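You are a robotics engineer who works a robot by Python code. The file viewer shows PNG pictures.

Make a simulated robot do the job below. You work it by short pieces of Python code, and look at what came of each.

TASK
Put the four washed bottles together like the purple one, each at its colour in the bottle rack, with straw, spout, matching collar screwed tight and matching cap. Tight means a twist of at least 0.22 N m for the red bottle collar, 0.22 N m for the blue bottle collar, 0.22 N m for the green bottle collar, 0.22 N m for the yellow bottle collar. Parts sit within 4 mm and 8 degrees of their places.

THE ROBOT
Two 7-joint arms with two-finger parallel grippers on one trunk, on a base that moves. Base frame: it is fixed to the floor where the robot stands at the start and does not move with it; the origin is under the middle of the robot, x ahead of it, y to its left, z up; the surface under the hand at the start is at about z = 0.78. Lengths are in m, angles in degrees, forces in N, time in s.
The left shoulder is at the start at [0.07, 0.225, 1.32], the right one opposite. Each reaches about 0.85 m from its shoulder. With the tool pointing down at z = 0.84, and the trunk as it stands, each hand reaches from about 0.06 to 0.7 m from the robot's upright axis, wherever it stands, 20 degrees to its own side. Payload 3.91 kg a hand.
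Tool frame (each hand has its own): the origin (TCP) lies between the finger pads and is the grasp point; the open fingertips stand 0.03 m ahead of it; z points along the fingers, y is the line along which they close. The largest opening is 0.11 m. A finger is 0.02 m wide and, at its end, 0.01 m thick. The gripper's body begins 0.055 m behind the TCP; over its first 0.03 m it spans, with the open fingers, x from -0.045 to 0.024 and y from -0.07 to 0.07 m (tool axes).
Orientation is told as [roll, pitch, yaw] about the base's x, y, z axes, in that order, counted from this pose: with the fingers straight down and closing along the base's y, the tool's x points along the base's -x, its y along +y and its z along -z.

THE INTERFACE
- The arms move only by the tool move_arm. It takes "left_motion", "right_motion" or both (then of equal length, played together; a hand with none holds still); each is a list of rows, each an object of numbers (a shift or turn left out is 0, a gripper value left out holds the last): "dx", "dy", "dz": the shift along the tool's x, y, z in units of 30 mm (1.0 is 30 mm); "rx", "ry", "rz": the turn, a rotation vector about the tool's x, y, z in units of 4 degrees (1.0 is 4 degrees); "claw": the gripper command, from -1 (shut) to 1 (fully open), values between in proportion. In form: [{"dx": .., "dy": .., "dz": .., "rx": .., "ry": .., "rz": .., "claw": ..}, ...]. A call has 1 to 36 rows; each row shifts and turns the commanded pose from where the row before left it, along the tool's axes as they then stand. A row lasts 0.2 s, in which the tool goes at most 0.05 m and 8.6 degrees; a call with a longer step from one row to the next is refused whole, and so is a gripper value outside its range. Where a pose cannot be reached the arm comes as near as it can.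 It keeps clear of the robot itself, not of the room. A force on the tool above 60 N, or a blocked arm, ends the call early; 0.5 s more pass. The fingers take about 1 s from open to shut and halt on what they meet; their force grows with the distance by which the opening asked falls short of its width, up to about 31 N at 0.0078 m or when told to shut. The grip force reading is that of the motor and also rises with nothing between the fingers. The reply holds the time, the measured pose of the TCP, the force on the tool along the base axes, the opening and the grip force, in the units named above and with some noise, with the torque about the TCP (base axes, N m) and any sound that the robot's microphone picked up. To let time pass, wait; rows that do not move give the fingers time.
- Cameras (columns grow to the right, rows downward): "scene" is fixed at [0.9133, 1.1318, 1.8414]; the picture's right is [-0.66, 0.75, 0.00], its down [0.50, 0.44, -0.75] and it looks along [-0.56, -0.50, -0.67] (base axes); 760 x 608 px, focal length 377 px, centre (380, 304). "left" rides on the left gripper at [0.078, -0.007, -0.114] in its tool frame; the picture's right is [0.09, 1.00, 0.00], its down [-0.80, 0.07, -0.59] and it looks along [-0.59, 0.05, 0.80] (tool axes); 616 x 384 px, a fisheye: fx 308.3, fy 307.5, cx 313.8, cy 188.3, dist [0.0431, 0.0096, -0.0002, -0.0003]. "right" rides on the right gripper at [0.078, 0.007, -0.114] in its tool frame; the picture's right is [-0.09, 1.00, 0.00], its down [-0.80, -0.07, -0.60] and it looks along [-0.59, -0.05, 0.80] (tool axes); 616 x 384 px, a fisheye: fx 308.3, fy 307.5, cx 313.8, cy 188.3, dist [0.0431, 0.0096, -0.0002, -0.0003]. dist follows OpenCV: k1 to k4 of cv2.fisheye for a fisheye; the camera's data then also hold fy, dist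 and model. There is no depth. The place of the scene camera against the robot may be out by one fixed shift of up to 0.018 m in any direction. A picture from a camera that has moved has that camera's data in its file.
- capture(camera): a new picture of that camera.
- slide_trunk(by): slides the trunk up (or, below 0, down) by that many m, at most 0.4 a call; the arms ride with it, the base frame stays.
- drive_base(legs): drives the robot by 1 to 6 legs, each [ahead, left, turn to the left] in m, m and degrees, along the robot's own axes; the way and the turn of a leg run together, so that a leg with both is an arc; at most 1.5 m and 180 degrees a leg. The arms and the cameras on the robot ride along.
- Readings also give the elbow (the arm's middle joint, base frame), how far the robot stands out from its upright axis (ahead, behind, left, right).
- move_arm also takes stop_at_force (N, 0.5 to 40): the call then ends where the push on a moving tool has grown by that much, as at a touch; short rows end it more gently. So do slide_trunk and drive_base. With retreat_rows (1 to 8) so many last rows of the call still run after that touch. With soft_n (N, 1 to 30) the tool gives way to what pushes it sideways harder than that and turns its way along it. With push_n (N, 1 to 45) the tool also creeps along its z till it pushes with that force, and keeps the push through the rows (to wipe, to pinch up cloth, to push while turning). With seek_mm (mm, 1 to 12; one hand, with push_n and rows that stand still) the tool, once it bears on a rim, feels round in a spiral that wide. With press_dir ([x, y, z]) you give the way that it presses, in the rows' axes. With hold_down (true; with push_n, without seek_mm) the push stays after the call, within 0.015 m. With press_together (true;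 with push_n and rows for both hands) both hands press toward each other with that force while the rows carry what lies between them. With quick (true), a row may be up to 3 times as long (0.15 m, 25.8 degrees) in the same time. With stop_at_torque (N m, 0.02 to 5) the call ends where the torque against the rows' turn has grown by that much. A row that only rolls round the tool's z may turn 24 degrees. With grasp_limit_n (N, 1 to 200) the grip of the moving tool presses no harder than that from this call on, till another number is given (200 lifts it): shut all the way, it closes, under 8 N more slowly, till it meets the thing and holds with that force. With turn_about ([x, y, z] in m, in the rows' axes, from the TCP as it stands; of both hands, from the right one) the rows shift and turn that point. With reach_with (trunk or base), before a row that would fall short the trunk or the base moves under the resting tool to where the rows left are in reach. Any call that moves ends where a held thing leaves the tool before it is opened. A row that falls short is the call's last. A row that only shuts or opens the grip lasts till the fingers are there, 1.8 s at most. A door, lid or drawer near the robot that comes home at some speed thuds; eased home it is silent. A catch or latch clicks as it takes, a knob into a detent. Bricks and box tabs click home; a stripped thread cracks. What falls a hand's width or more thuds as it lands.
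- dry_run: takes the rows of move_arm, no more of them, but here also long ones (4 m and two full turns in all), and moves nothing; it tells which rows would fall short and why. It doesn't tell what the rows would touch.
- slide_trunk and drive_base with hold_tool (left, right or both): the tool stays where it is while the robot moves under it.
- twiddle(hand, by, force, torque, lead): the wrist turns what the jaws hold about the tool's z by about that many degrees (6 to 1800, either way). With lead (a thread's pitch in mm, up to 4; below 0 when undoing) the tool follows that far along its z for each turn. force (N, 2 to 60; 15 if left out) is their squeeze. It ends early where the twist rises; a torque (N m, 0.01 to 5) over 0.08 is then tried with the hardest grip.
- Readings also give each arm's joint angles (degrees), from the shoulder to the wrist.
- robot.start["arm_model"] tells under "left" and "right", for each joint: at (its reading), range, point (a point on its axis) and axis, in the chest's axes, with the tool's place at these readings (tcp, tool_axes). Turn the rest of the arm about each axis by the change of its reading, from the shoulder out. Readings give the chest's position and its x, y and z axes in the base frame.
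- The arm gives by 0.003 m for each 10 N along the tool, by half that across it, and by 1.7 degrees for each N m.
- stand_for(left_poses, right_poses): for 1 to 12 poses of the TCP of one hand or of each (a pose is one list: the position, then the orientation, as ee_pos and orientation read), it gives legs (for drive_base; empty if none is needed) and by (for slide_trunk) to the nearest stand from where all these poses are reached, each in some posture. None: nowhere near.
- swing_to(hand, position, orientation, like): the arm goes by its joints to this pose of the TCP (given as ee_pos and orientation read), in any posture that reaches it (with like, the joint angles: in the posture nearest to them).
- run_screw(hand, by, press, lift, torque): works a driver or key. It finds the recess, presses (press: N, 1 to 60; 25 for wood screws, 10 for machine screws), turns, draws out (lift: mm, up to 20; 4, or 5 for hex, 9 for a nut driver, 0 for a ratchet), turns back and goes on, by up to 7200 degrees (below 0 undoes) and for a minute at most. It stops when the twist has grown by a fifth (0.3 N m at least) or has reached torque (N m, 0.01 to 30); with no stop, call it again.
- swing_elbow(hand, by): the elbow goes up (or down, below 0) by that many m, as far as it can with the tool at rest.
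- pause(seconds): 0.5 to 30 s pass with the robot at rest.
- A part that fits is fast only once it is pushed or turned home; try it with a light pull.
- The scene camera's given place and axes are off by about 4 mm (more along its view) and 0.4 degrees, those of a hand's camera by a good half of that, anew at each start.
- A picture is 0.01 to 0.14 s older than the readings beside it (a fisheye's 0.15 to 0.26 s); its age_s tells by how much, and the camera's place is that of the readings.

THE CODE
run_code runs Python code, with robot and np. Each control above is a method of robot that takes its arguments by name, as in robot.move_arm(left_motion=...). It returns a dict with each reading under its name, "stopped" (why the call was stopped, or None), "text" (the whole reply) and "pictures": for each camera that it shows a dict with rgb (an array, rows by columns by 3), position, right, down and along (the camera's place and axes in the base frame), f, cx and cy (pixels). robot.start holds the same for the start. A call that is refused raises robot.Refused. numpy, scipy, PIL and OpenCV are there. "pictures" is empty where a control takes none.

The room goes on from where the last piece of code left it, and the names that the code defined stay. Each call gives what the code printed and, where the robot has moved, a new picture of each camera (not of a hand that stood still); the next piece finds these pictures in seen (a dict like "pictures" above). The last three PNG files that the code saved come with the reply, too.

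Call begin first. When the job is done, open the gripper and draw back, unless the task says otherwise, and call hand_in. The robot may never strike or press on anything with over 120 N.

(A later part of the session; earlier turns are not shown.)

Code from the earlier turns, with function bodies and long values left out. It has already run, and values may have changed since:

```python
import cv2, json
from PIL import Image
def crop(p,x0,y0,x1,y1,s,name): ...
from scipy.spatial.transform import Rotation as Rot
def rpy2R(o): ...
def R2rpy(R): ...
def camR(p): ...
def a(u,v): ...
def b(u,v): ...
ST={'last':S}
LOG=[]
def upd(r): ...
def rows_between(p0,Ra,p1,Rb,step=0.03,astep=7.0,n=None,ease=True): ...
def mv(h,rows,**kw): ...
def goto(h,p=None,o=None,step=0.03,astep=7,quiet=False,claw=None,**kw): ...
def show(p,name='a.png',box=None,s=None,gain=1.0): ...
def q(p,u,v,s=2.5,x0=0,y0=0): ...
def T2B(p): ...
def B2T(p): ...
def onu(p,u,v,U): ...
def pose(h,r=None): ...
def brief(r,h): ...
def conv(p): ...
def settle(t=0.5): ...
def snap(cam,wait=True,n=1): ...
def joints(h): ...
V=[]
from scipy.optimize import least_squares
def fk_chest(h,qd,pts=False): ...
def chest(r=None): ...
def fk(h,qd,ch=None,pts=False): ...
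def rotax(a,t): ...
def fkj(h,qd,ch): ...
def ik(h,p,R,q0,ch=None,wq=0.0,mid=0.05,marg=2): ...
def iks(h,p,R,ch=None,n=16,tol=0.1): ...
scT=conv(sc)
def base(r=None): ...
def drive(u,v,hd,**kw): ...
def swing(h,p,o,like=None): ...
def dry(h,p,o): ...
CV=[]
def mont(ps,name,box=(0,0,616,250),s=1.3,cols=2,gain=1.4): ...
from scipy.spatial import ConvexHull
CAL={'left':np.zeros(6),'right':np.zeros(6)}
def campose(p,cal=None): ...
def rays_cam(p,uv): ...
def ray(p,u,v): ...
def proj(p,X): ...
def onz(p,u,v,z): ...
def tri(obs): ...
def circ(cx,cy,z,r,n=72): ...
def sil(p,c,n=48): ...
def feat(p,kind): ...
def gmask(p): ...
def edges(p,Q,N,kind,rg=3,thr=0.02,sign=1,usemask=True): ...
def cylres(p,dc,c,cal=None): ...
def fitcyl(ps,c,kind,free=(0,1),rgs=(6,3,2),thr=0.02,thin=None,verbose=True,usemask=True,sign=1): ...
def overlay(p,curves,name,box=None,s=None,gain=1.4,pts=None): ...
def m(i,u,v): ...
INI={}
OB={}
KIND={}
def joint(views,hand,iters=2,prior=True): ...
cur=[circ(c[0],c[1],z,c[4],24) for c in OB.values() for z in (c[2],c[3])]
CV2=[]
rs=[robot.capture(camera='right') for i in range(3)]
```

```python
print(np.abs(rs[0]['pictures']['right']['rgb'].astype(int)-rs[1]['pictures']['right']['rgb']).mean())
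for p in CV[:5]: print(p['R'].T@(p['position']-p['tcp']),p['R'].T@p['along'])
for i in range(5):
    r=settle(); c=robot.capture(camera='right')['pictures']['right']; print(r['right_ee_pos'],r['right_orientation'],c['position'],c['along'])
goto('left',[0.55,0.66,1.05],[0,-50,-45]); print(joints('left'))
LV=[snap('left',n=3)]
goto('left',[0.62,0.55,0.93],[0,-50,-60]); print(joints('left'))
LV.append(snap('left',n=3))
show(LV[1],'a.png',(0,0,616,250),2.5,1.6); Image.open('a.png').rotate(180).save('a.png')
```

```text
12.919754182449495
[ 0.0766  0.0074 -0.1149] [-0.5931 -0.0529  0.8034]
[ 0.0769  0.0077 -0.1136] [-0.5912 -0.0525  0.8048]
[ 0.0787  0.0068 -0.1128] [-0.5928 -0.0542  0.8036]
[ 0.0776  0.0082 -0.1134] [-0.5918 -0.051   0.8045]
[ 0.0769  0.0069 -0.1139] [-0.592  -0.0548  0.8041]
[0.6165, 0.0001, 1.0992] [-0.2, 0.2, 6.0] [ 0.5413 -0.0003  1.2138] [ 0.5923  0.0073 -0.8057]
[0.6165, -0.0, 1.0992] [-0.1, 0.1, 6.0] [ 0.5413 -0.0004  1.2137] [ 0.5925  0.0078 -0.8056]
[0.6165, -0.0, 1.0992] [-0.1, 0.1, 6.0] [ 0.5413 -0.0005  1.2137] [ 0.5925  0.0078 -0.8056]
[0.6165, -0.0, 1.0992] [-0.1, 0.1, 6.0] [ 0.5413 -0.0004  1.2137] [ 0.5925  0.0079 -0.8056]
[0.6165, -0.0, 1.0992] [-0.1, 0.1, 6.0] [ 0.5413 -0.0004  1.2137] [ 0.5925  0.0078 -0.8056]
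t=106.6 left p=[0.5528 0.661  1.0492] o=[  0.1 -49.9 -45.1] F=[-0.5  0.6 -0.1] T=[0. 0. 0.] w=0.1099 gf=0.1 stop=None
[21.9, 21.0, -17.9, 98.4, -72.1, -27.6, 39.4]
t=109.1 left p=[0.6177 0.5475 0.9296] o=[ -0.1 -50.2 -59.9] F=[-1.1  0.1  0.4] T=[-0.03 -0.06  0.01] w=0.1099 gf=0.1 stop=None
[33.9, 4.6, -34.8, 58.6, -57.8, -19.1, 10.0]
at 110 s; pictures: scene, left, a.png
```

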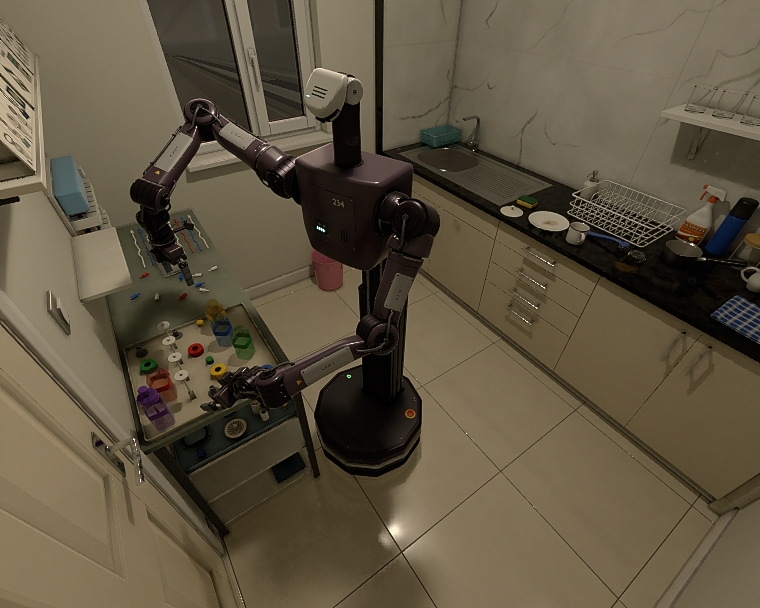

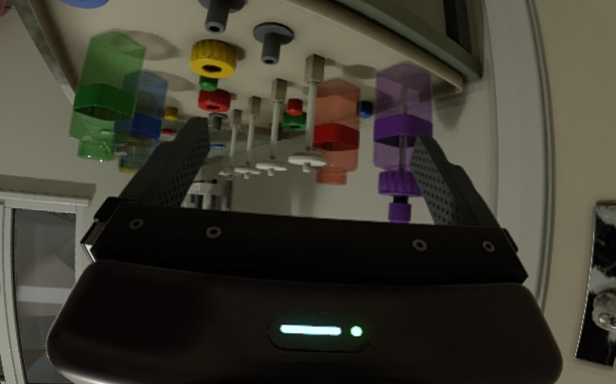

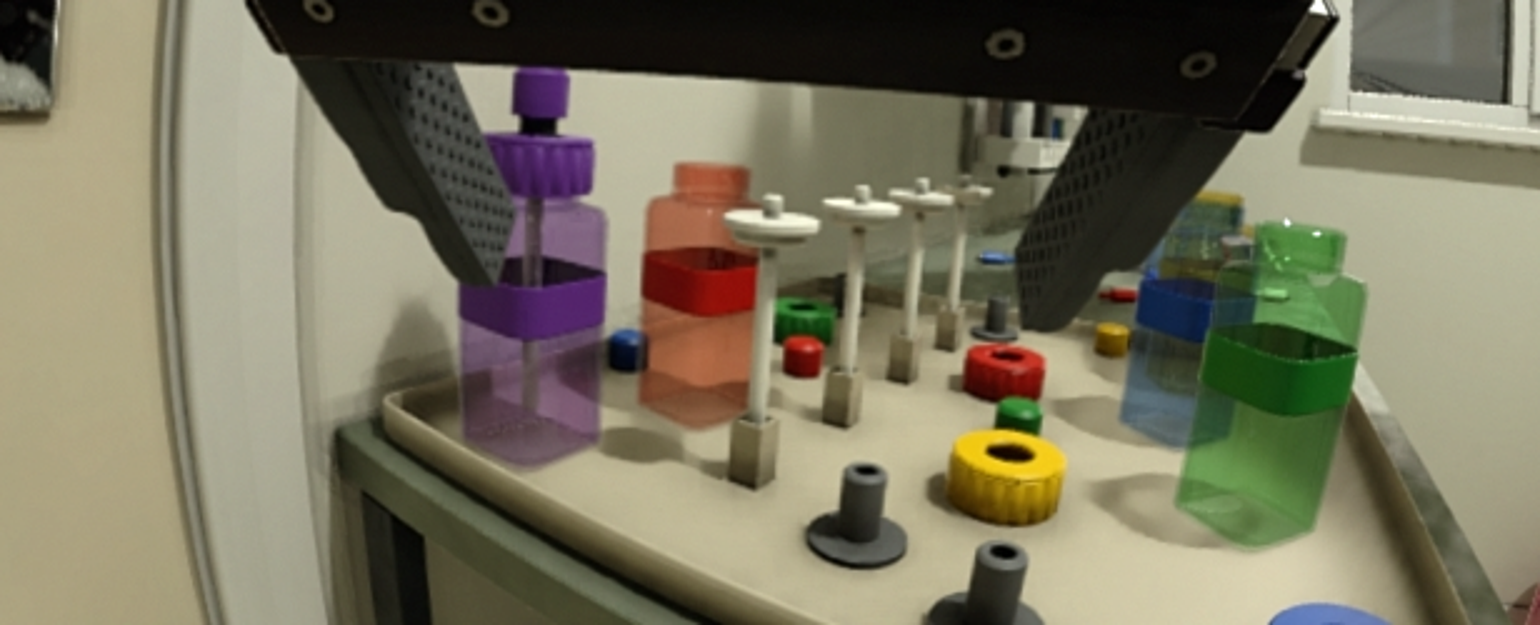

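```python
rs=[robot.capture(camera='left') for i in range(3)]
print([np.abs(rs[i]['pictures']['left']['rgb'].astype(int)-rs[i+1]['pictures']['left']['rgb']).mean() for i in (0,1)],rs[0]['text'])
ALL=CV+CV2
mo=np.array([p['R'].T@(p['position']-p['tcp']) for p in ALL]); mr=Rot.from_matrix(np.array([camR(p)@p['R'] for p in ALL]))
print(mo*1000); print(np.degrees((mr*mr.mean().inv()).as_rotvec()).round(2)); print(mo.mean(0))
ALT=[]
for p in ALL:
    a={k:v for k,v in p.items() if k not in('_M',)}
    a['position']=p['tcp']+p['R']@mo.mean(0); M=mr.mean().as_matrix()@p['R'].T; a['right'],a['down'],a['along']=M; ALT.append(a)
import copy
OB0=copy.deepcopy(OB);C0=CAL['right'].copy()
ob=joint(ALT,'right',2)
for k in OB: print(k,OB[k])
OB1=copy.deepcopy(OB);C1=CAL['right'].copy()
OB.update(OB0);CAL['right']=C0
```

```text
[np.float64(5.013770517676767), np.float64(4.3439331935425685)] taken
[[  76.5651    7.372  -114.8873]
 [  76.856     7.6902 -113.566 ]
 [  78.712     6.809  -112.8   ]
 [  77.5572    8.1588 -113.4355]
 [  76.8947    6.9292 -113.9   ]
 [  78.7207    7.3045 -113.0628]
 [  77.3655    6.5789 -112.4538]
 [  78.8836    5.5679 -112.9227]
 [  77.7428    7.3178 -112.8488]
 [  78.0243    7.4916 -112.1855]
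 [  77.3786    7.1815 -113.4481]
 [  77.5884    7.1573 -111.9742]
 [  76.9483    7.2637 -113.0294]
 [  75.4911    8.1912 -113.5233]
 [  78.2054    7.079  -112.9649]]
[[ 0.05  0.   -0.02]
 [-0.08 -0.01  0.11]
 [ 0.03  0.08 -0.16]
 [-0.06 -0.09  0.11]
 [-0.01  0.12 -0.05]
 [ 0.08 -0.   -0.08]
 [-0.03  0.01  0.08]
 [ 0.    0.01  0.13]
 [-0.07 -0.04 -0.08]
 [ 0.01  0.01  0.02]
 [ 0.06 -0.03  0.1 ]
 [ 0.01 -0.15  0.03]
 [ 0.02  0.02 -0.1 ]
 [-0.01  0.1  -0.05]
 [ 0.   -0.04 -0.04]]
[ 0.0775  0.0072 -0.1131]
cal deg [ 0.2552 -0.3484 -0.1127] mm [-1.2997 -2.5609 -2.5899] med 0.436255397407578 5816
cal deg [ 0.2557 -0.3624 -0.1107] mm [-1.3843 -2.5706 -2.5425] med 0.4330822200320449 5812
col_red [0.6488 0.2061 0.7854 0.8051 0.0245]
col_yellow [0.6077 0.3479 0.7854 0.8051 0.0245]
col_green [0.8035 0.1932 0.7854 0.8051 0.0245]
col_blue [0.4737 0.4418 0.7854 0.8051 0.0245]
cap_yellow [0.6005 0.072  0.7854 0.8011 0.0115]
cap_green [0.6204 0.2788 0.7854 0.8011 0.0115]
cap_red [0.7638 0.2555 0.7854 0.8011 0.0115]
cap_blue [0.8464 0.3255 0.7854 0.8011 0.0115]
st0 [0.7087 0.1397 0.8995 0.9015 0.0193]
st1 [0.7078 0.2255 0.8995 0.9015 0.0193]
st2 [0.7072 0.3118 0.8997 0.9017 0.0193]
st3 [0.7052 0.3968 0.9009 0.9029 0.0193]
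at 110 s; pictures: none, as the robot has not moved
```

```python
MO={'right':(mo.mean(0),mr.mean().as_matrix())}
def blend(p,w=0.5):
    a={k:v for k,v in p.items() if k not in('_M',)}
    o,Mr=MO[p['hand']]
    a['position']=(1-w)*p['position']+w*(p['tcp']+p['R']@o)
    M=(1-w)*camR(p)+w*(Mr@p['R'].T); a['right'],a['down'],a['along']=M
    return a
ALB=[blend(p) for p in ALL]
ob=joint(ALB,'right',2)
for k in OB: print(k,OB[k])
# per-view residual shift
for p in ALB:
    oo=[(k,d) for k,pp,d in ob if pp is p]
    s=least_squares(lambda x:np.concatenate([cylres(p,d,OB[k],CAL['right']+np.r_[0,0,0,x]) for k,d in oo]),np.zeros(3),loss='cauchy',f_scale=.5,x_scale=.001)
    dw=campose(p)[1].T@s.x; o,Mr=MO['right']; orig=LOG[p['id']]
    print(p['id'],(dw*1000).round(1),'tcp-based minus given',((orig['tcp']+orig['R']@o-orig['position'])*1000).round(1),np.median(np.abs(s.fun)).round(2))
show(LV[1],'a.png',(240,20,450,230),5.5,1.6); Image.open('a.png').rotate(180).save('a.png')
```

```text
cal deg [ 0.1329 -0.2448 -0.1478] mm [-0.5301 -1.407  -2.9157] med 0.3466040443122267 5855
cal deg [ 0.1375 -0.2539 -0.1488] mm [-0.5844 -1.4274 -2.9255] med 0.3441351905372708 5826
col_red [0.6488 0.2062 0.7855 0.805  0.0246]
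col_yellow [0.608  0.3484 0.7855 0.805  0.0246]
col_green [0.8036 0.1929 0.7855 0.805  0.0246]
col_blue [0.474  0.4426 0.7855 0.805  0.0246]
cap_yellow [0.6005 0.0718 0.7855 0.8011 0.0115]
cap_green [0.6205 0.279  0.7855 0.8011 0.0115]
cap_red [0.764  0.2556 0.7855 0.8011 0.0115]
cap_blue [0.8466 0.3254 0.7855 0.8011 0.0115]
st0 [0.7086 0.1395 0.9    0.902  0.0193]
st1 [0.7079 0.2256 0.8999 0.9019 0.0193]
st2 [0.7074 0.3119 0.8998 0.9018 0.0193]
st3 [0.7061 0.3978 0.9005 0.9025 0.0193]
9 [-0.2 -0.2  0.4] tcp-based minus given [-0.9 -0.5 -1.8] 0.24
10 [ 0.3  0.3 -0.9] tcp-based minus given [-0.7 -0.5 -0.4] 0.26
11 [ 0.2 -0.1  0.2] tcp-based minus given [1.2 0.4 0.3] 0.27
12 [-0.   0.3  0.3] tcp-based minus given [ 0.2 -0.9 -0.3] 0.3
13 [ 0.7 -0.1 -0.7] tcp-based minus given [-0.6 -0.4 -0.8] 0.18
14 [-0.1 -0.5  0.8] tcp-based minus given [-0.1  1.2  0.1] 0.29
15 [-0.2  0.5 -0.4] tcp-based minus given [-0.3 -0.6  0.7] 0.34
16 [ 0.1  0.2 -0.1] tcp-based minus given [ 0.7  2.  -0.1] 0.24
17 [-0.6  0.6 -0.4] tcp-based minus given [ 0.2 -0.   0.3] 0.23
18 [0.1 0.1 0. ] tcp-based minus given [ 0.1 -0.3  1.1] 0.22
19 [-0.7 -0.7 -0.4] tcp-based minus given [ 0.1  0.  -0.3] 0.27
20 [0.8 0.9 0.3] tcp-based minus given [ 0.1 -0.4  1.1] 0.22
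21 [-0.  -0.2 -0.1] tcp-based minus given [-0.5 -0.3 -0.1] 0.26
22 [-0.3 -1.4  0.8] tcp-based minus given [-1.6 -1.7 -0.1] 0.27
23 [-0.5 -0.   0.2] tcp-based minus given [-0.   0.5  0.5] 0.23
at 110 s; pictures: a.png
```

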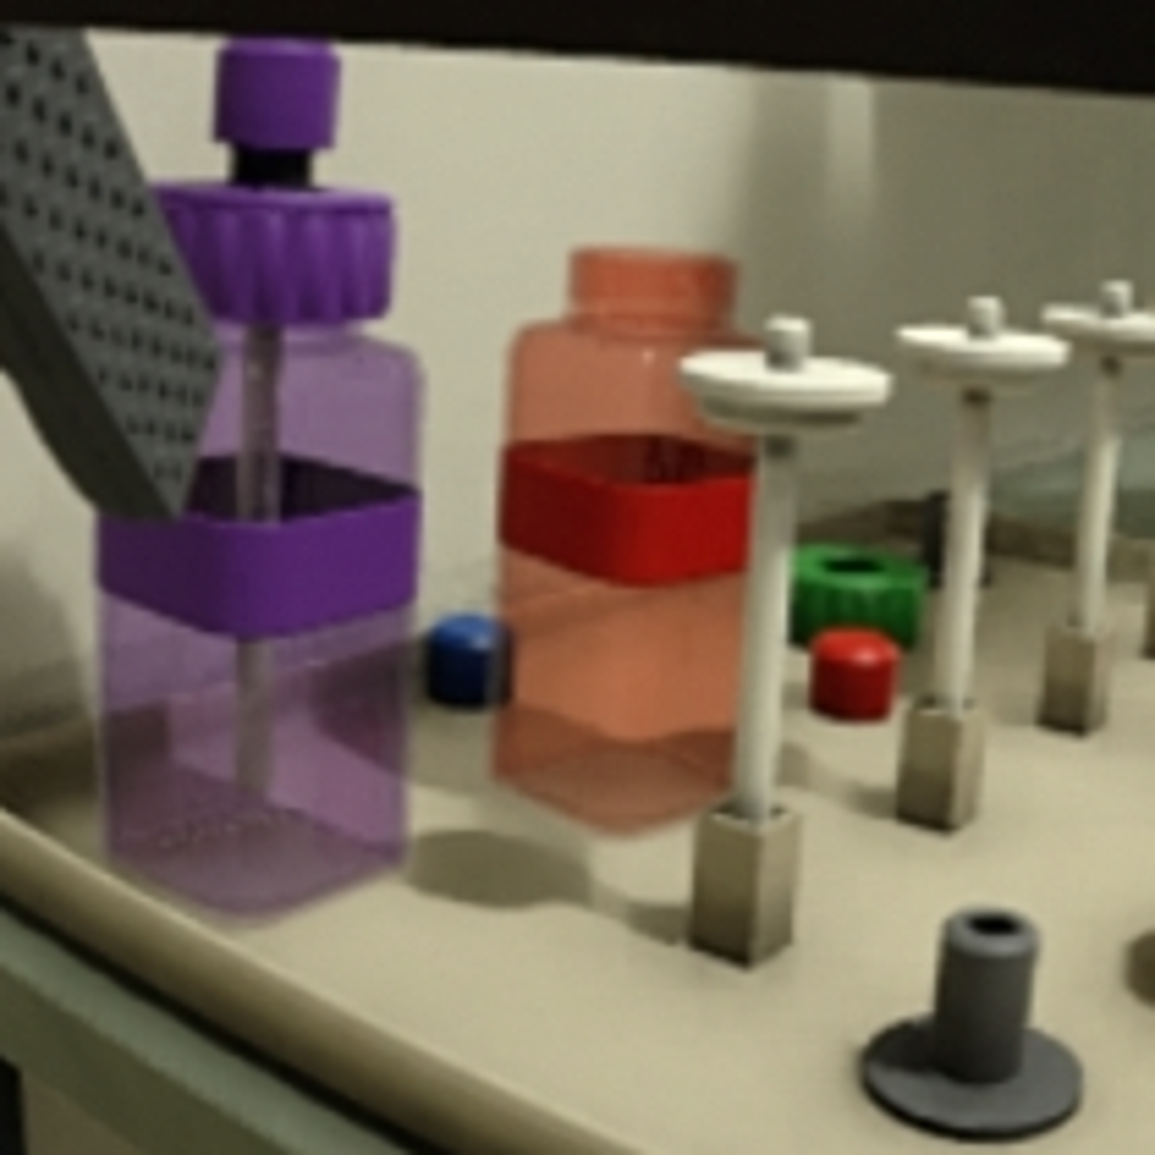

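```python
for p,o in [([0.66,0.52,0.96],[0,-40,-55]),([0.58,0.50,0.91],[0,-50,-75]),([0.58,0.50,1.0],[0,-20,-80]),([0.55,0.60,1.05],[0,-40,-50])]:
    d=dry('left',p,o)
    if 'every row' not in d['text']: print('skip',p,o,d['text'][:300]); continue
    goto('left',p,o); LV.append(snap('left',n=4))
LA=[p for p in LOG if p.get('hand')=='left' and p['id']>=2]
mo=np.array([p['R'].T@(p['position']-p['tcp']) for p in LA]); mr=Rot.from_matrix(np.array([camR(p)@p['R'] for p in LA]))
MO['left']=(mo.mean(0),mr.mean().as_matrix()); print(mo.mean(0),mo.std(0))
LB=[blend(p) for p in V[:1]+LV]
for it in range(4):
    ob=[]
    for k in OB:
        for p in LB:
            if k[:2]=='st' and p['position'][2]<1.1: continue
            E=edges(p,*sil(p,OB[k]),KIND[k],4 if it<2 else 2.5,0.03)
            if len(E)>=20: ob.append((k,p,rays_cam(p,E)))
    s=least_squares(lambda x:np.concatenate([cylres(p,d,OB[k],x) for k,p,d in ob]+[x[:3]/0.004,x[3:6]/0.003]),CAL['left'],loss='cauchy',f_scale=0.6,x_scale=0.001)
    CAL['left']=s.x; print('cal deg',np.degrees(s.x[:3]),'mm',s.x[3:6]*1000,'med',np.median(np.abs(s.fun)),len(s.fun))
def rect(p,c,name=None,zr=(0.775,0.975),hw=0.045,res=0.00025,gain=1.6,grid=True):
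    # view resampled on the upright plane through c that faces the camera
    o=campose(p)[0]; d=np.array([c[0]-o[0],c[1]-o[1]]); d/=np.linalg.norm(d); e=np.array([d[1],-d[0]])
    xs=np.arange(-hw,hw,res); zs=np.arange(zr[1],zr[0],-res); X,Z=np.meshgrid(xs,zs)
    P=np.c_[c[0]+X.ravel()*e[0],c[1]+X.ravel()*e[1],Z.ravel()]; U=proj(p,P).astype(np.float32).reshape(*X.shape,2)
    im=cv2.remap(np.clip(p['rgb']*gain,0,255).astype(np.uint8),U[...,0],U[...,1],cv2.INTER_CUBIC)
    if grid:
        for z in np.arange(np.ceil(zr[0]*100)/100,zr[1],0.01):
            y=int(round((zr[1]-z)/res)); cv2.line(im,(0,y),(14,y),(0,255,255),1); cv2.putText(im,f'{z*1000:.0f}',(15,y+4),0,0.36,(0,255,255),1)
            for x in np.arange(-np.floor(hw*100)/100,hw,0.01): cv2.circle(im,(int(round((x+hw)/res)),y),1,(0,255,255) if abs(x)>1e-6 else (255,0,255),-1)
    if name: Image.fromarray(im).save(name)
    return im
def hcat(ims,name):
    H=max(i.shape[0] for i in ims); Image.fromarray(np.concatenate([np.pad(i,((0,H-i.shape[0]),(0,4),(0,0))) for i in ims],1)).save(name)
hcat([rect(LB[3],(0.803,0.425)),rect(LB[3],OB['st3']),rect(LB[4],(0.647,0.416)),rect(LB[4],(0.515,0.315))],'a.png')
mont(LB[3:],'b.png')
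```

```text
t=111.4 left p=[0.6601 0.5214 0.9608] o=[  0.1 -40.  -55.2] F=[0.9 0.  0. ] T=[-0.02  0.03  0.01] w=0.1099 gf=0.0 stop=None
t=113.5 left p=[0.5783 0.5006 0.9108] o=[ -0.1 -50.1 -74.6] F=[ 0.5 -0.4  0.9] T=[-0.03 -0.01  0.03] w=0.1099 gf=0.1 stop=None
t=115.6 left p=[0.5813 0.4976 1.0016] o=[ -0.  -20.  -80.1] F=[-0.6 -0.1 -0.1] T=[-0.05  0.03  0.  ] w=0.1099 gf=0.0 stop=None
t=118.0 left p=[0.5512 0.6009 1.0509] o=[ -0.2 -40.2 -49.9] F=[ 0.7 -1.   0.1] T=[-0.02  0.   -0.01] w=0.1099 gf=0.0 stop=None
[ 0.0774 -0.0069 -0.1147] [0.0014 0.0011 0.0008]
cal deg [ 0.344  -0.2958  0.3211] mm [ 0.6406  0.0112 -1.4041] med 0.5821743133757008 2136
cal deg [ 0.272  -0.3209  0.359 ] mm [ 0.4908  0.5452 -1.073 ] med 0.5668349862103801 2155
cal deg [ 0.2023 -0.3026  0.3684] mm [ 0.6155  1.2553 -0.9236] med 0.49330483705528433 1972
cal deg [ 0.1959 -0.3043  0.3694] mm [ 0.6089  1.3138 -0.9138] med 0.4907661723208097 1965
at 119 s; pictures: scene, left, a.png, b.png
```

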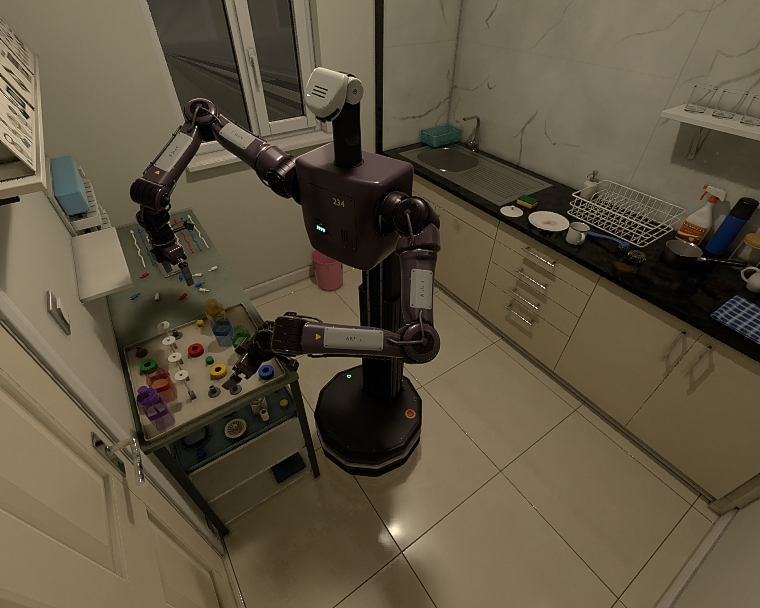

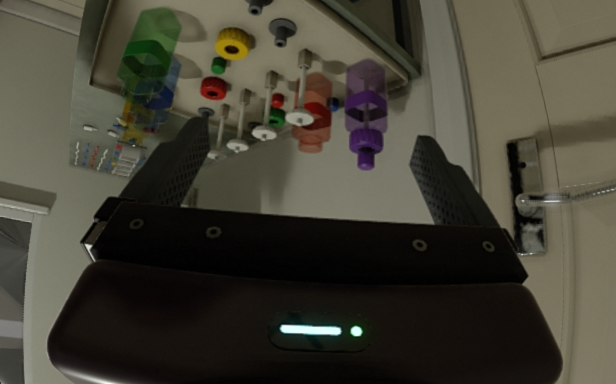

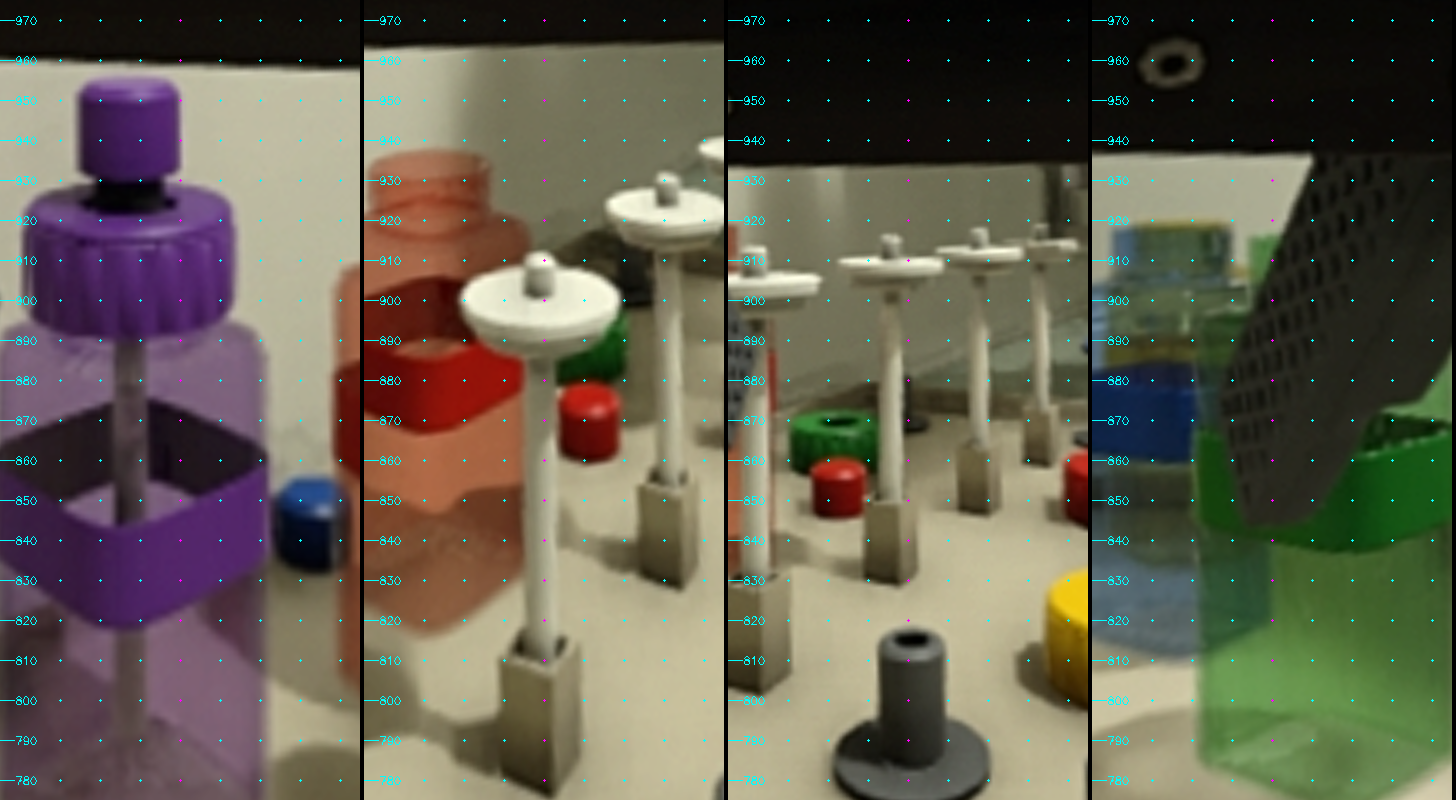

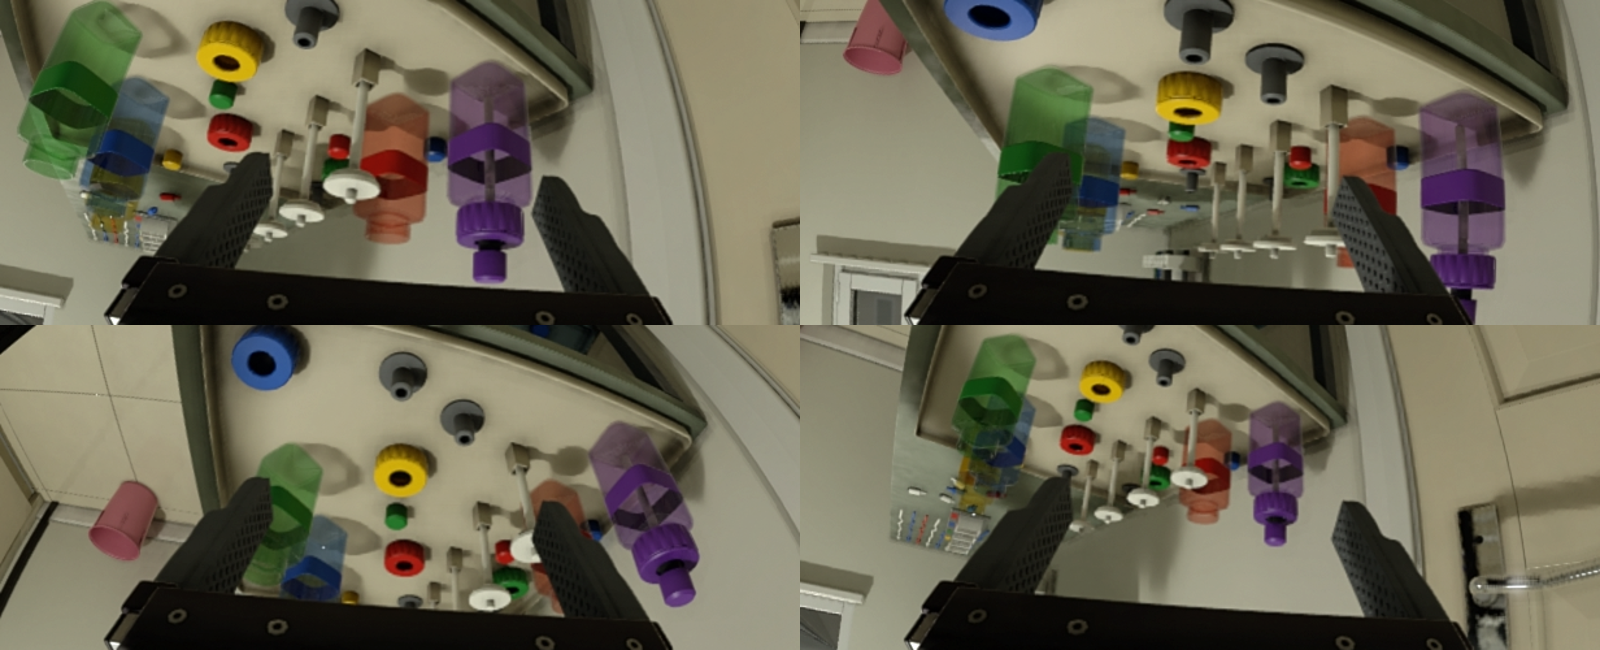

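```python
def ml(i,u,v): return (LB[3+i],(u-800*(i%2)+.5)/1.3-.5,(v-325*(i//2)+.5)/1.3-.5)
def m(i,u,v): return (ALB[i],(u-800*(i%2)+.5)/1.3-.5,(v-325*(i//2)+.5)/1.3-.5)
def m2(i,u,v): return (ALB[8+i],(u-800*(i%2)+.5)/1.3-.5,(v-325*(i//2)+.5)/1.3-.5)
pt,e=tri([ml(0,489,279),ml(2,679,598),ml(3,1275,541),m(6,122,1283),m2(1,1355,262)]); print('purple top',pt,e)
rt,e=tri([ml(0,388,236),ml(3,1204,517),m2(1,1277,218),m2(5,1259,925)]); print('red neck',rt,e)
gt,e=tri([ml(0,50,160),m(0,527,54),m(1,1436,68),m2(4,571,690)]); print('green neck',gt,e)
bt,e=tri([m(0,360,72),m(1,1300,122),m(4,556,770),m2(4,494,708)]); print('blue neck',bt,e)
yt,e=tri([m(1,1150,126),m(0,226,44),m2(6,557,1035)]); print('yellow neck',yt,e)
pc,_=fitcyl([LB[3],LB[5],LB[6],ALB[6]],[pt[0],pt[1],0.935,0.957,0.0125],'purple',free=(0,1,3,4),rgs=(3,2))
hcat([rect(LB[3],pc),rect(LB[4],pc),rect(LB[2],rt),rect(LB[2],gt)],'a.png')
```

```text
purple top [0.8015 0.4416 0.953 ] [array([-0.8, -1.7]), array([ 0.2, -1.9]), array([-0.8,  0.2]), array([-0.3,  0.1]), array([0.2, 2. ])]
red neck [0.7751 0.3496 0.9114] [array([-0.3, -1.1]), array([-1. , -0.2]), array([-0.3, -0.6]), array([0.2, 2.8])]
green neck [0.5017 0.3157 0.9085] [array([0.7, 0.1]), array([-1.7, -1.1]), array([ 2.5, -0.3]), array([-0.4,  0.1])]
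blue neck [0.5413 0.2167 0.9104] [array([ 2.1, -2.1]), array([-3.6,  2.3]), array([-1.6,  3. ]), array([ 1. , -2.1])]
yellow neck [0.5372 0.1233 0.9123] [array([0.6, 2.8]), array([ 0.1, -3.9]), array([-1.4,  0.2])]
purple [0.8015 0.4424 0.935  0.955  0.0112] n 156 med|r| 0.37
at 119 s; pictures: a.png
```

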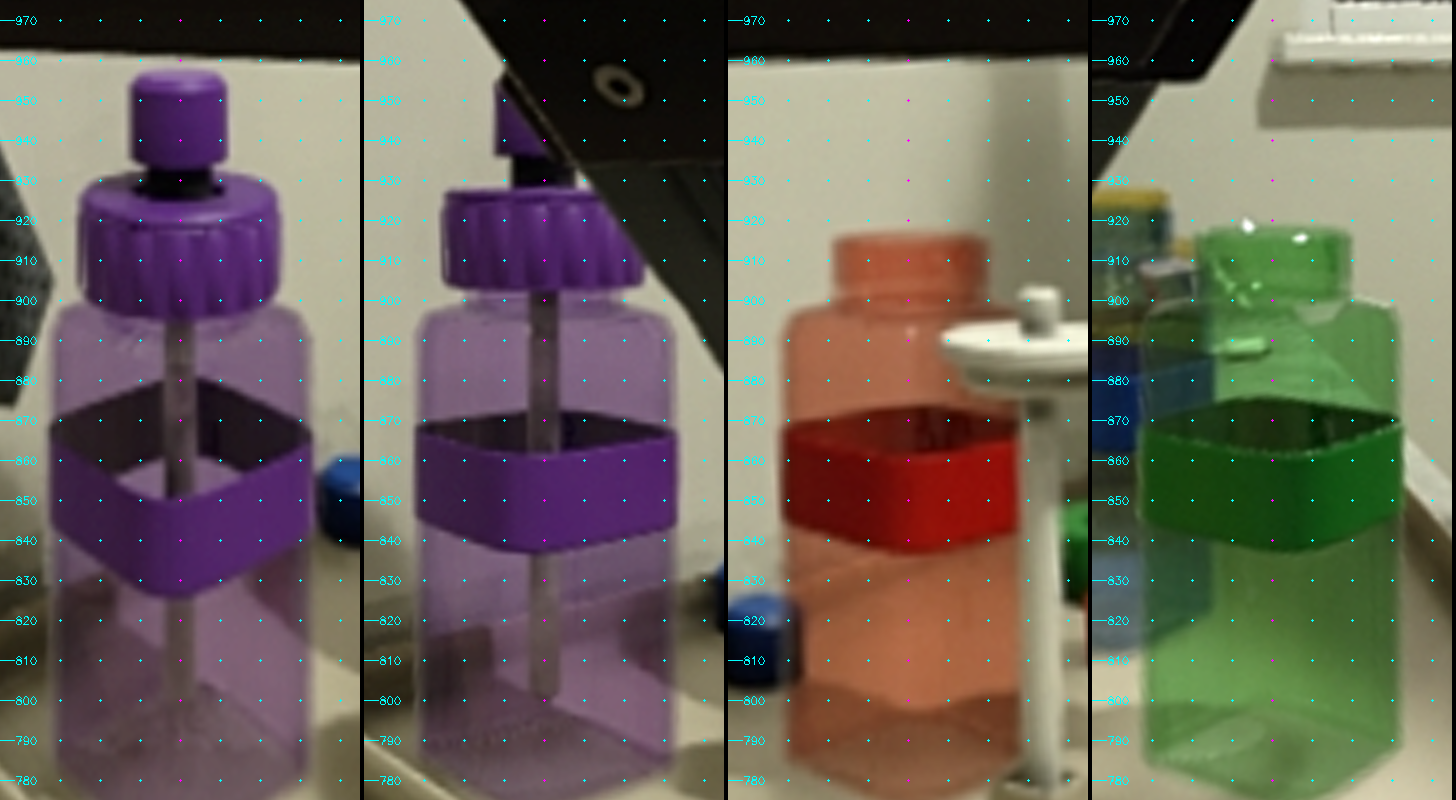

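```python
def rsq(cx,cy,yaw,a,rc,z,n=8,ns=0):
    P=[]
    for k in range(4):
        c=(a-rc)*np.array([[1,1],[-1,1],[-1,-1],[1,-1]][k]); t=np.linspace(k*np.pi/2,(k+1)*np.pi/2,n)
        P.append(c+rc*np.c_[np.cos(t),np.sin(t)])
    P=np.concatenate(P)
    if ns:
        H=np.r_[P,P[:1]]; s=np.r_[0,np.cumsum(np.linalg.norm(np.diff(H,axis=0),axis=1))]; t=np.linspace(0,s[-1],ns,endpoint=False); P=np.c_[np.interp(t,s,H[:,0]),np.interp(t,s,H[:,1])]
    y=np.radians(yaw); P=P@np.array([[np.cos(y),np.sin(y)],[-np.sin(y),np.cos(y)]])
    return np.c_[P+[cx,cy],np.full(len(P),z)]
def hullpts(P,n):
    H=P[ConvexHull(P).vertices]; H=np.r_[H,H[:1]]; s=np.r_[0,np.cumsum(np.linalg.norm(np.diff(H,axis=0),axis=1))]
    t=np.linspace(0,s[-1],n,endpoint=False); Q=np.c_[np.interp(t,s,H[:,0]),np.interp(t,s,H[:,1])]
    T=np.roll(Q,-1,0)-np.roll(Q,1,0); N=np.c_[T[:,1],-T[:,0]]; N/=np.linalg.norm(N,axis=1)[:,None]
    if np.mean(np.sum((Q-Q.mean(0))*N,1))<0: N=-N
    return Q,N
def fithull(ps,model,x0,kind,rgs=(5,3,2),thr=0.015,n=90,xs=None,keep=None,verbose=True,usemask=True,prior=None):
    # model(x) -> 3D points whose convex hull is the solid
    x=np.array(x0,float)
    for rg in rgs:
        ob=[]
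        for p in ps:
            Q,N=hullpts(proj(p,model(x)),n)
            if keep is not None: k=keep(p,Q,N); Q,N=Q[k],N[k]
            if len(Q)<5: continue
            E=edges(p,Q,N,kind,rg,thr,1,usemask)
            if len(E)>=8: ob.append((p,E))
        def f(x):
            P=model(x); o=[]
            for p,E in ob:
                eq=ConvexHull(proj(p,P)).equations; o.append((E@eq[:,:2].T+eq[:,2]).max(1))
            if prior is not None: o.append(prior(x))
            return np.concatenate(o)
        s=least_squares(f,x,loss='cauchy',f_scale=0.5 if rg<4 else 1.5,x_scale=xs if xs is not None else 0.001,diff_step=None); x=s.x
    if verbose: print(kind,x,'n',len(s.fun),'med|r|',round(np.median(np.abs(s.fun)),2))
    return x,np.median(np.abs(s.fun)),ob
BZ=0.785
def body(x,a=0.026,rc=0.010,z0=BZ+0.001,z1=BZ+0.106): return np.r_[rsq(x[0],x[1],x[2],a,rc,z0),rsq(x[0],x[1],x[2],a,rc,z1)]
BOT={}
for k,c,views in (('green',gt,[ALB[0],ALB[1],LB[2],LB[3],LB[6]]),('blue',bt,[ALB[0],ALB[1],ALB[4],ALB[5],ALB[6]]),('yellow',yt,[ALB[0],ALB[1],ALB[5]]),('red',rt,[ALB[3],ALB[9],ALB[13],LB[2],LB[3],LB[5],ALB[6]])):
    best=None
    for y in (-30,0,30):
        x,e,ob=fithull(views,body,[c[0],c[1],y],k,xs=[.001,.001,2],verbose=False)
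        sc_=e-0.002*sum(len(E) for p,E in ob)
        if best is None or sc_<best[0]: best=(sc_,x,e)
    x,e,ob=fithull(views,lambda x:body(x,x[3],x[4]),np.r_[best[1],0.026,0.01],k,xs=[.001,.001,2,.001,.001],rgs=(3,2))
    BOT[k]=best[1]; print(k,best[1],best[2])
cur=[rsq(*b,0.026,0.01,z,ns=40) for b in BOT.values() for z in (BZ,0.867)]+[circ(b[0],b[1],0.915,0.0195,30) for b in BOT.values()]
overlay(ALB[1],cur,'a.png',(220,0,560,150),4.4);overlay(ALB[3],cur,'b.png',(250,100,450,240),5)
```

```text
green [  0.501    0.3167 -44.0257   0.0262   0.0135] n 333 med|r| 0.38
green [  0.5007   0.3164 -40.2528] 0.659094058991684
blue [  0.5404   0.2184 -37.885    0.0259   0.012 ] n 314 med|r| 0.34
blue [  0.5401   0.2185 -38.3876] 0.4291324157982155
yellow [ 0.5378  0.1243 24.9352  0.0263  0.0128] n 171 med|r| 0.47
yellow [ 0.5375  0.1244 24.8142] 0.46383559971150135
red [  0.7737   0.3499 -12.4412   0.0257   0.0117] n 319 med|r| 0.46
red [  0.7735   0.3491 -11.6589] 0.5671525180492125
at 119 s; pictures: a.png, b.png
```

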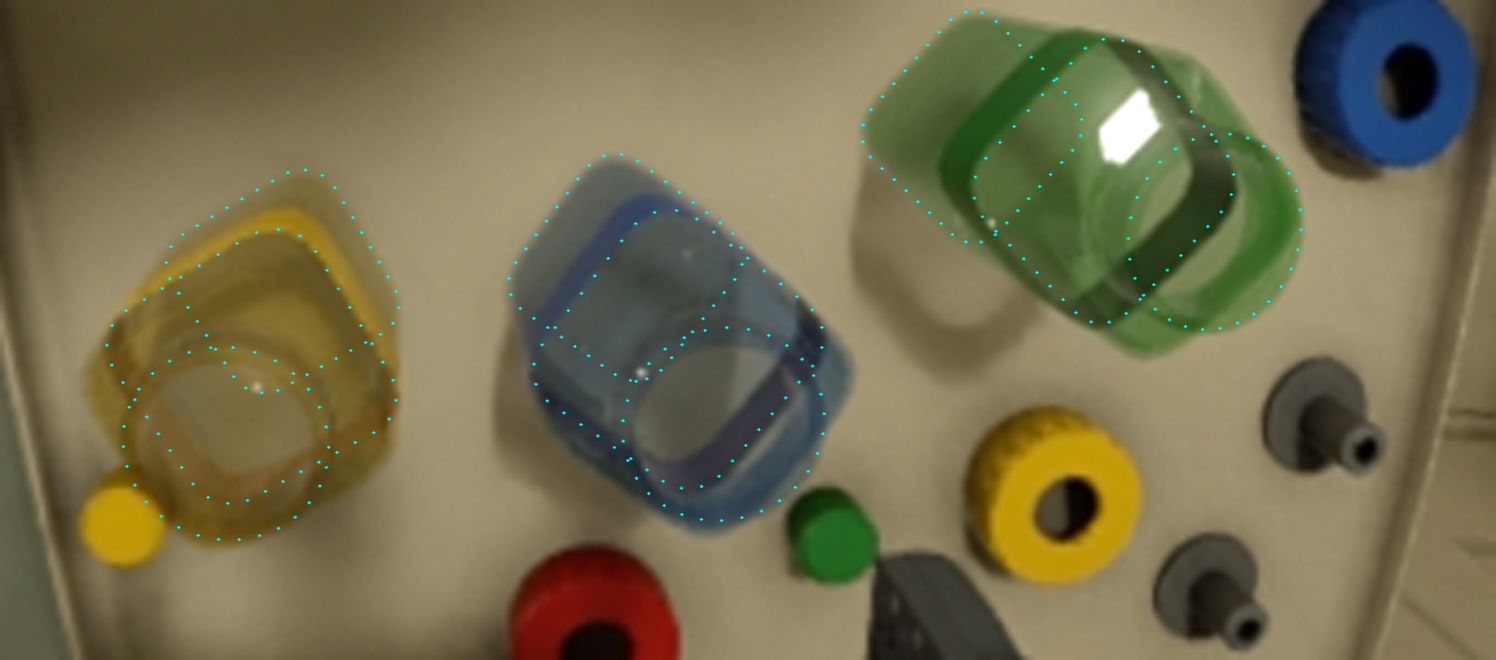

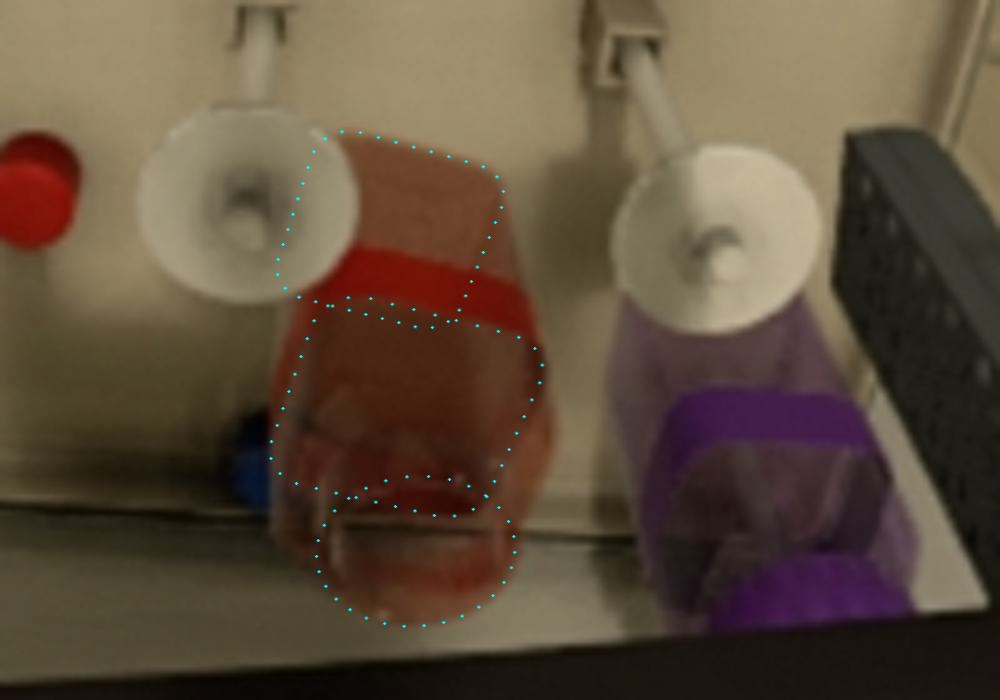

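```python
BOT={'green':np.array([0.501,0.3167,-43.]),'blue':np.array([0.5404,0.2184,-38.]),'yellow':np.array([0.5378,0.1243,25.]),'red':np.array([0.7737,0.3497,-12.])}
def rel2w(x,y,z,b=None):
    b=base() if b is None else b; c,s=np.cos(np.radians(b[2])),np.sin(np.radians(b[2])); return np.array([b[0]+c*x-s*y,b[1]+s*x+c*y,z])
def trunk_to(z):
    d=float(z-chest()[0][2])
    if abs(d)>0.004: r=upd(robot.slide_trunk(by=d)); 
    return ST['last']
_snap=snap
def snap(cam,wait=True,n=3):
    p=_snap(cam,wait,n)
    if cam in MO:
        raw=p; p=blend(raw); o,Mr=MO[cam]
        Rc=camR(raw).T@Mr; Rm=(Rot.from_matrix([Rc,raw['R']]).mean()).as_matrix()
        p['tcp_read']=raw['tcp']; p['tcp']=0.5*(raw['tcp']+raw['position']-Rc@o); p['R']=Rm
        LOG[raw['id']]=p
    return p
goto('left',rel2w(0.42,0.30,1.08),[0,-45,base()[2]]); print(joints('left'))
trunk_to(1.42)
drive(-0.22,0.3,0)
settle()
tg=rel2w(0.55,-0.24,1.05)
x,e=ik('right',tg,rpy2R([0,0,0]),[25,8,10,80,10,-105,-20],wq=0.0005);print(x,e,tg)
try: swing('right',tg,[0,0,0],x)
except robot.Refused as ex: print(ex)
```

```text
t=121.7 left p=[0.3643 0.8802 1.0793] o=[  0.2 -45.   20.1] F=[ 0.6 -0.3  0.2] T=[ 0.    0.03 -0.01] w=0.1099 gf=0.0 stop=None
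[5.6, 102.3, -38.3, 139.6, -14.6, -39.2, 109.1]
base [-0.2257  0.2992 -0.1   ] stop None t 126.4
[  22.        3.4558   -3.7568   86.0423   14.531  -108.4424  -11.6488] 0.00013259738485708566 [0.3239 0.0582 1.05  ]
it found no way there; nothing moved
at 127 s; pictures: scene, right, left
```

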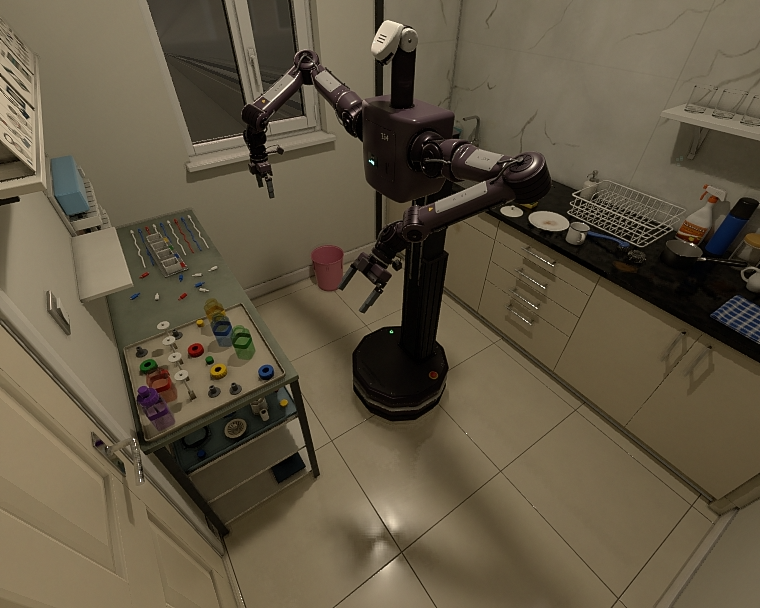

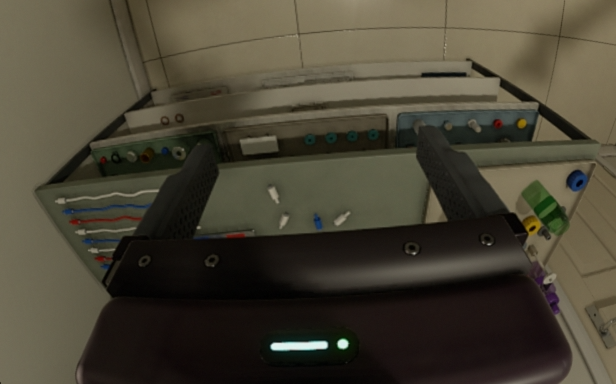

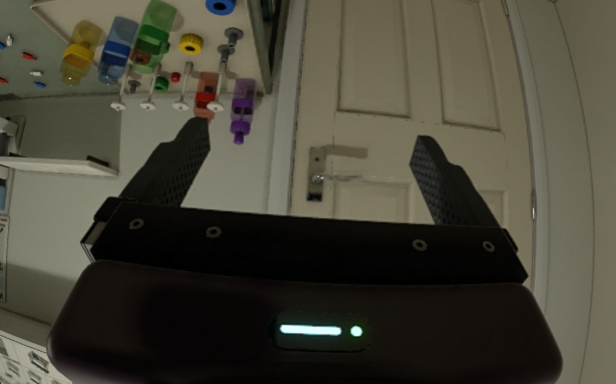

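```python
goto('right',rel2w(0.52,-0.26,1.12),[0,-70,0]); print(joints('right'))
r=upd(robot.swing_elbow(hand='right',by=-0.4)); print(joints('right'),B2T(r['right_elbow']),r['stopped'])
r=upd(robot.swing_elbow(hand='left',by=-0.25)); print(joints('left'),B2T(r['left_elbow']),r['stopped'])
settle()
goto('right',rel2w(0.55,-0.24,1.05),[0,0,0]); print(joints('right'))
```

```text
t=130.5 right p=[0.2933 0.0375 1.1173] o=[  0.1 -69.9  -0.3] F=[0.2 0.3 0.6] T=[ 0.03  0.01 -0.02] w=0.1101 gf=0.0 stop=None
[-5.1, 62.0, -37.1, 121.9, 29.8, -35.6, 47.6]
[-22.0, 9.0, 4.3, 122.7, -4.4, -30.6, 11.4] [-0.2464  0.0266  1.1375] None
[121.4, 104.7, -144.6, 139.2, -30.2, -41.5, 98.0] [-0.1977  0.8145  1.3737] None
t=142.3 right p=[0.3235 0.0559 1.0512] o=[-0.1 -0.1 -0. ] F=[ 0.  -0.2  0.3] T=[-0.    0.02 -0.02] w=0.1101 gf=0.1 stop=None
[77.3, 39.6, -88.8, 75.3, -80.6, -8.0, 125.0]
at 142 s; pictures: scene, right
```

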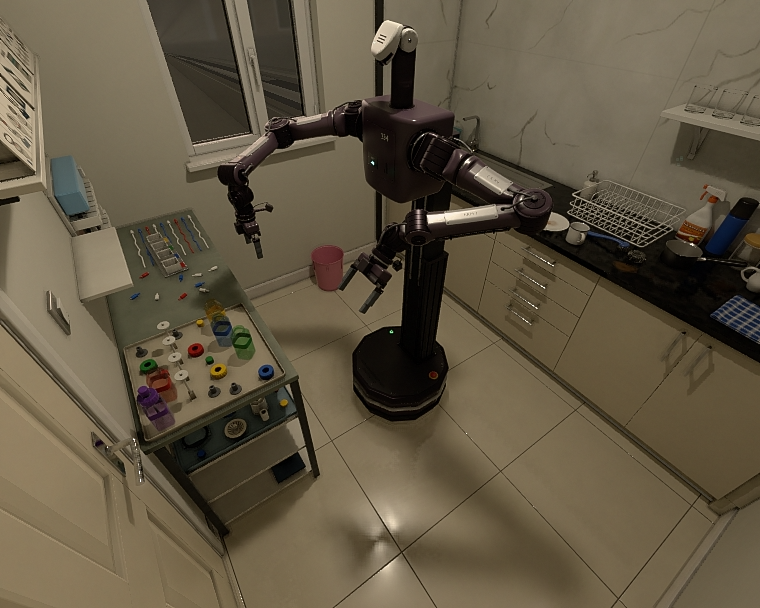

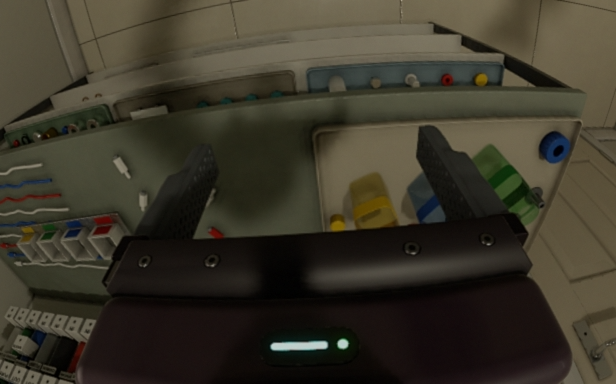

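```python
def onv(p,u,v,Vv):
    d=ray(p,u,v);o=p['position']; return o+d*(Vv-o[1])/d[1]
for uv in [(187,165),(335,142),(252,60)]: print([onv(scT,*uv,Vv) for Vv in (-0.89,-0.83)])
drive(-0.22,-0.18,0); drive(0.07,-0.18,0); settle()
RV=[]
for p,o in [([0.61,-0.42,1.04],[0,0,0]),([0.62,-0.40,0.95],[0,0,0]),([0.62,-0.50,0.95],[0,0,0]),([0.60,-0.57,0.96],[0,0,-10]),([0.60,-0.52,0.98],[0,-25,0]),([0.62,-0.50,0.98],[0,0,50])]:
    d=dry('right',p,o)
    if 'every row' not in d['text']: print('skip',p,o,d['text'][:300]); continue
    r=goto('right',p,o); print(joints('right'),B2T(r['right_elbow']),r['stands out'])
    RV.append(snap('right',n=3))
mont(RV,'a.png')
```

```text
[array([ 0.3403, -0.89  ,  1.0612]), array([ 0.3476, -0.83  ,  1.0823])]
[array([-0.549 , -0.89  ,  1.0118]), array([-0.5177, -0.83  ,  1.0343])]
[array([-0.1158, -0.89  ,  1.4937]), array([-0.0962, -0.83  ,  1.5031])]
base [-0.2176 -0.1783 -0.3   ] stop None t 145.5
base [ 0.0739 -0.1801  0.    ] stop None t 148.2
t=149.3 right p=[ 0.6073 -0.419   1.0387] o=[-0.3 -0.3 -0.2] F=[-0.8 -0.3  0.7] T=[0.02 0.   0.03] w=0.1101 gf=0.0 stop=None
[77.5, 40.5, -92.4, 78.4, -77.5, -7.6, 127.3] [ 0.3788 -0.5842  1.3685] [0.594, 0.265, 0.594, 0.473]
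t=151.2 right p=[ 0.623  -0.3988  0.9497] o=[-0.   0.5  0.2] F=[-0.7 -0.1 -0.9] T=[-0.05 -0.04 -0.01] w=0.1101 gf=0.0 stop=None
[69.5, 30.1, -95.1, 61.4, -68.0, -8.1, 120.0] [ 0.3948 -0.5393  1.3237] [0.61, 0.265, 0.594, 0.426]
t=153.0 right p=[ 0.6179 -0.5023  0.9505] o=[0.5 0.  0.3] F=[ 0.7 -0.2  1. ] T=[-0.03 -0.02 -0.04] w=0.1101 gf=0.1 stop=None
[70.5, 40.7, -97.1, 61.1, -65.3, -3.1, 110.1] [ 0.3642 -0.5871  1.3358] [0.596, 0.265, 0.593, 0.472]
t=154.6 right p=[ 0.5995 -0.5695  0.9588] o=[ -0.   -0.2 -10.3] F=[-0.1 -0.8 -0.6] T=[ 0.01 -0.03 -0.02] w=0.1101 gf=0.1 stop=None
[70.9, 49.3, -97.3, 63.4, -64.7, -1.6, 114.6] [ 0.3421 -0.62    1.3422] [0.573, 0.265, 0.593, 0.507]
t=156.5 right p=[ 0.599  -0.5214  0.9802] o=[ -0.2 -25.1   0.2] F=[ 0.2  0.1 -0.4] T=[-0.03 -0.02  0.  ] w=0.1101 gf=0.0 stop=None
[65.7, 64.7, -96.7, 94.2, -37.6, -22.3, 109.4] [ 0.2787 -0.6673  1.3553] [0.548, 0.265, 0.593, 0.555]
t=159.2 right p=[ 0.6211 -0.4979  0.9807] o=[-0.1 -0.1 49.8] F=[ 0.7 -0.1  0.4] T=[0.   0.   0.03] w=0.1101 gf=0.0 stop=None
[78.1, 42.0, -104.9, 66.6, -65.2, 0.5, 65.8] [ 0.3725 -0.5902  1.3664] [0.609, 0.265, 0.594, 0.481]
at 160 s; pictures: scene, right, left, a.png
```

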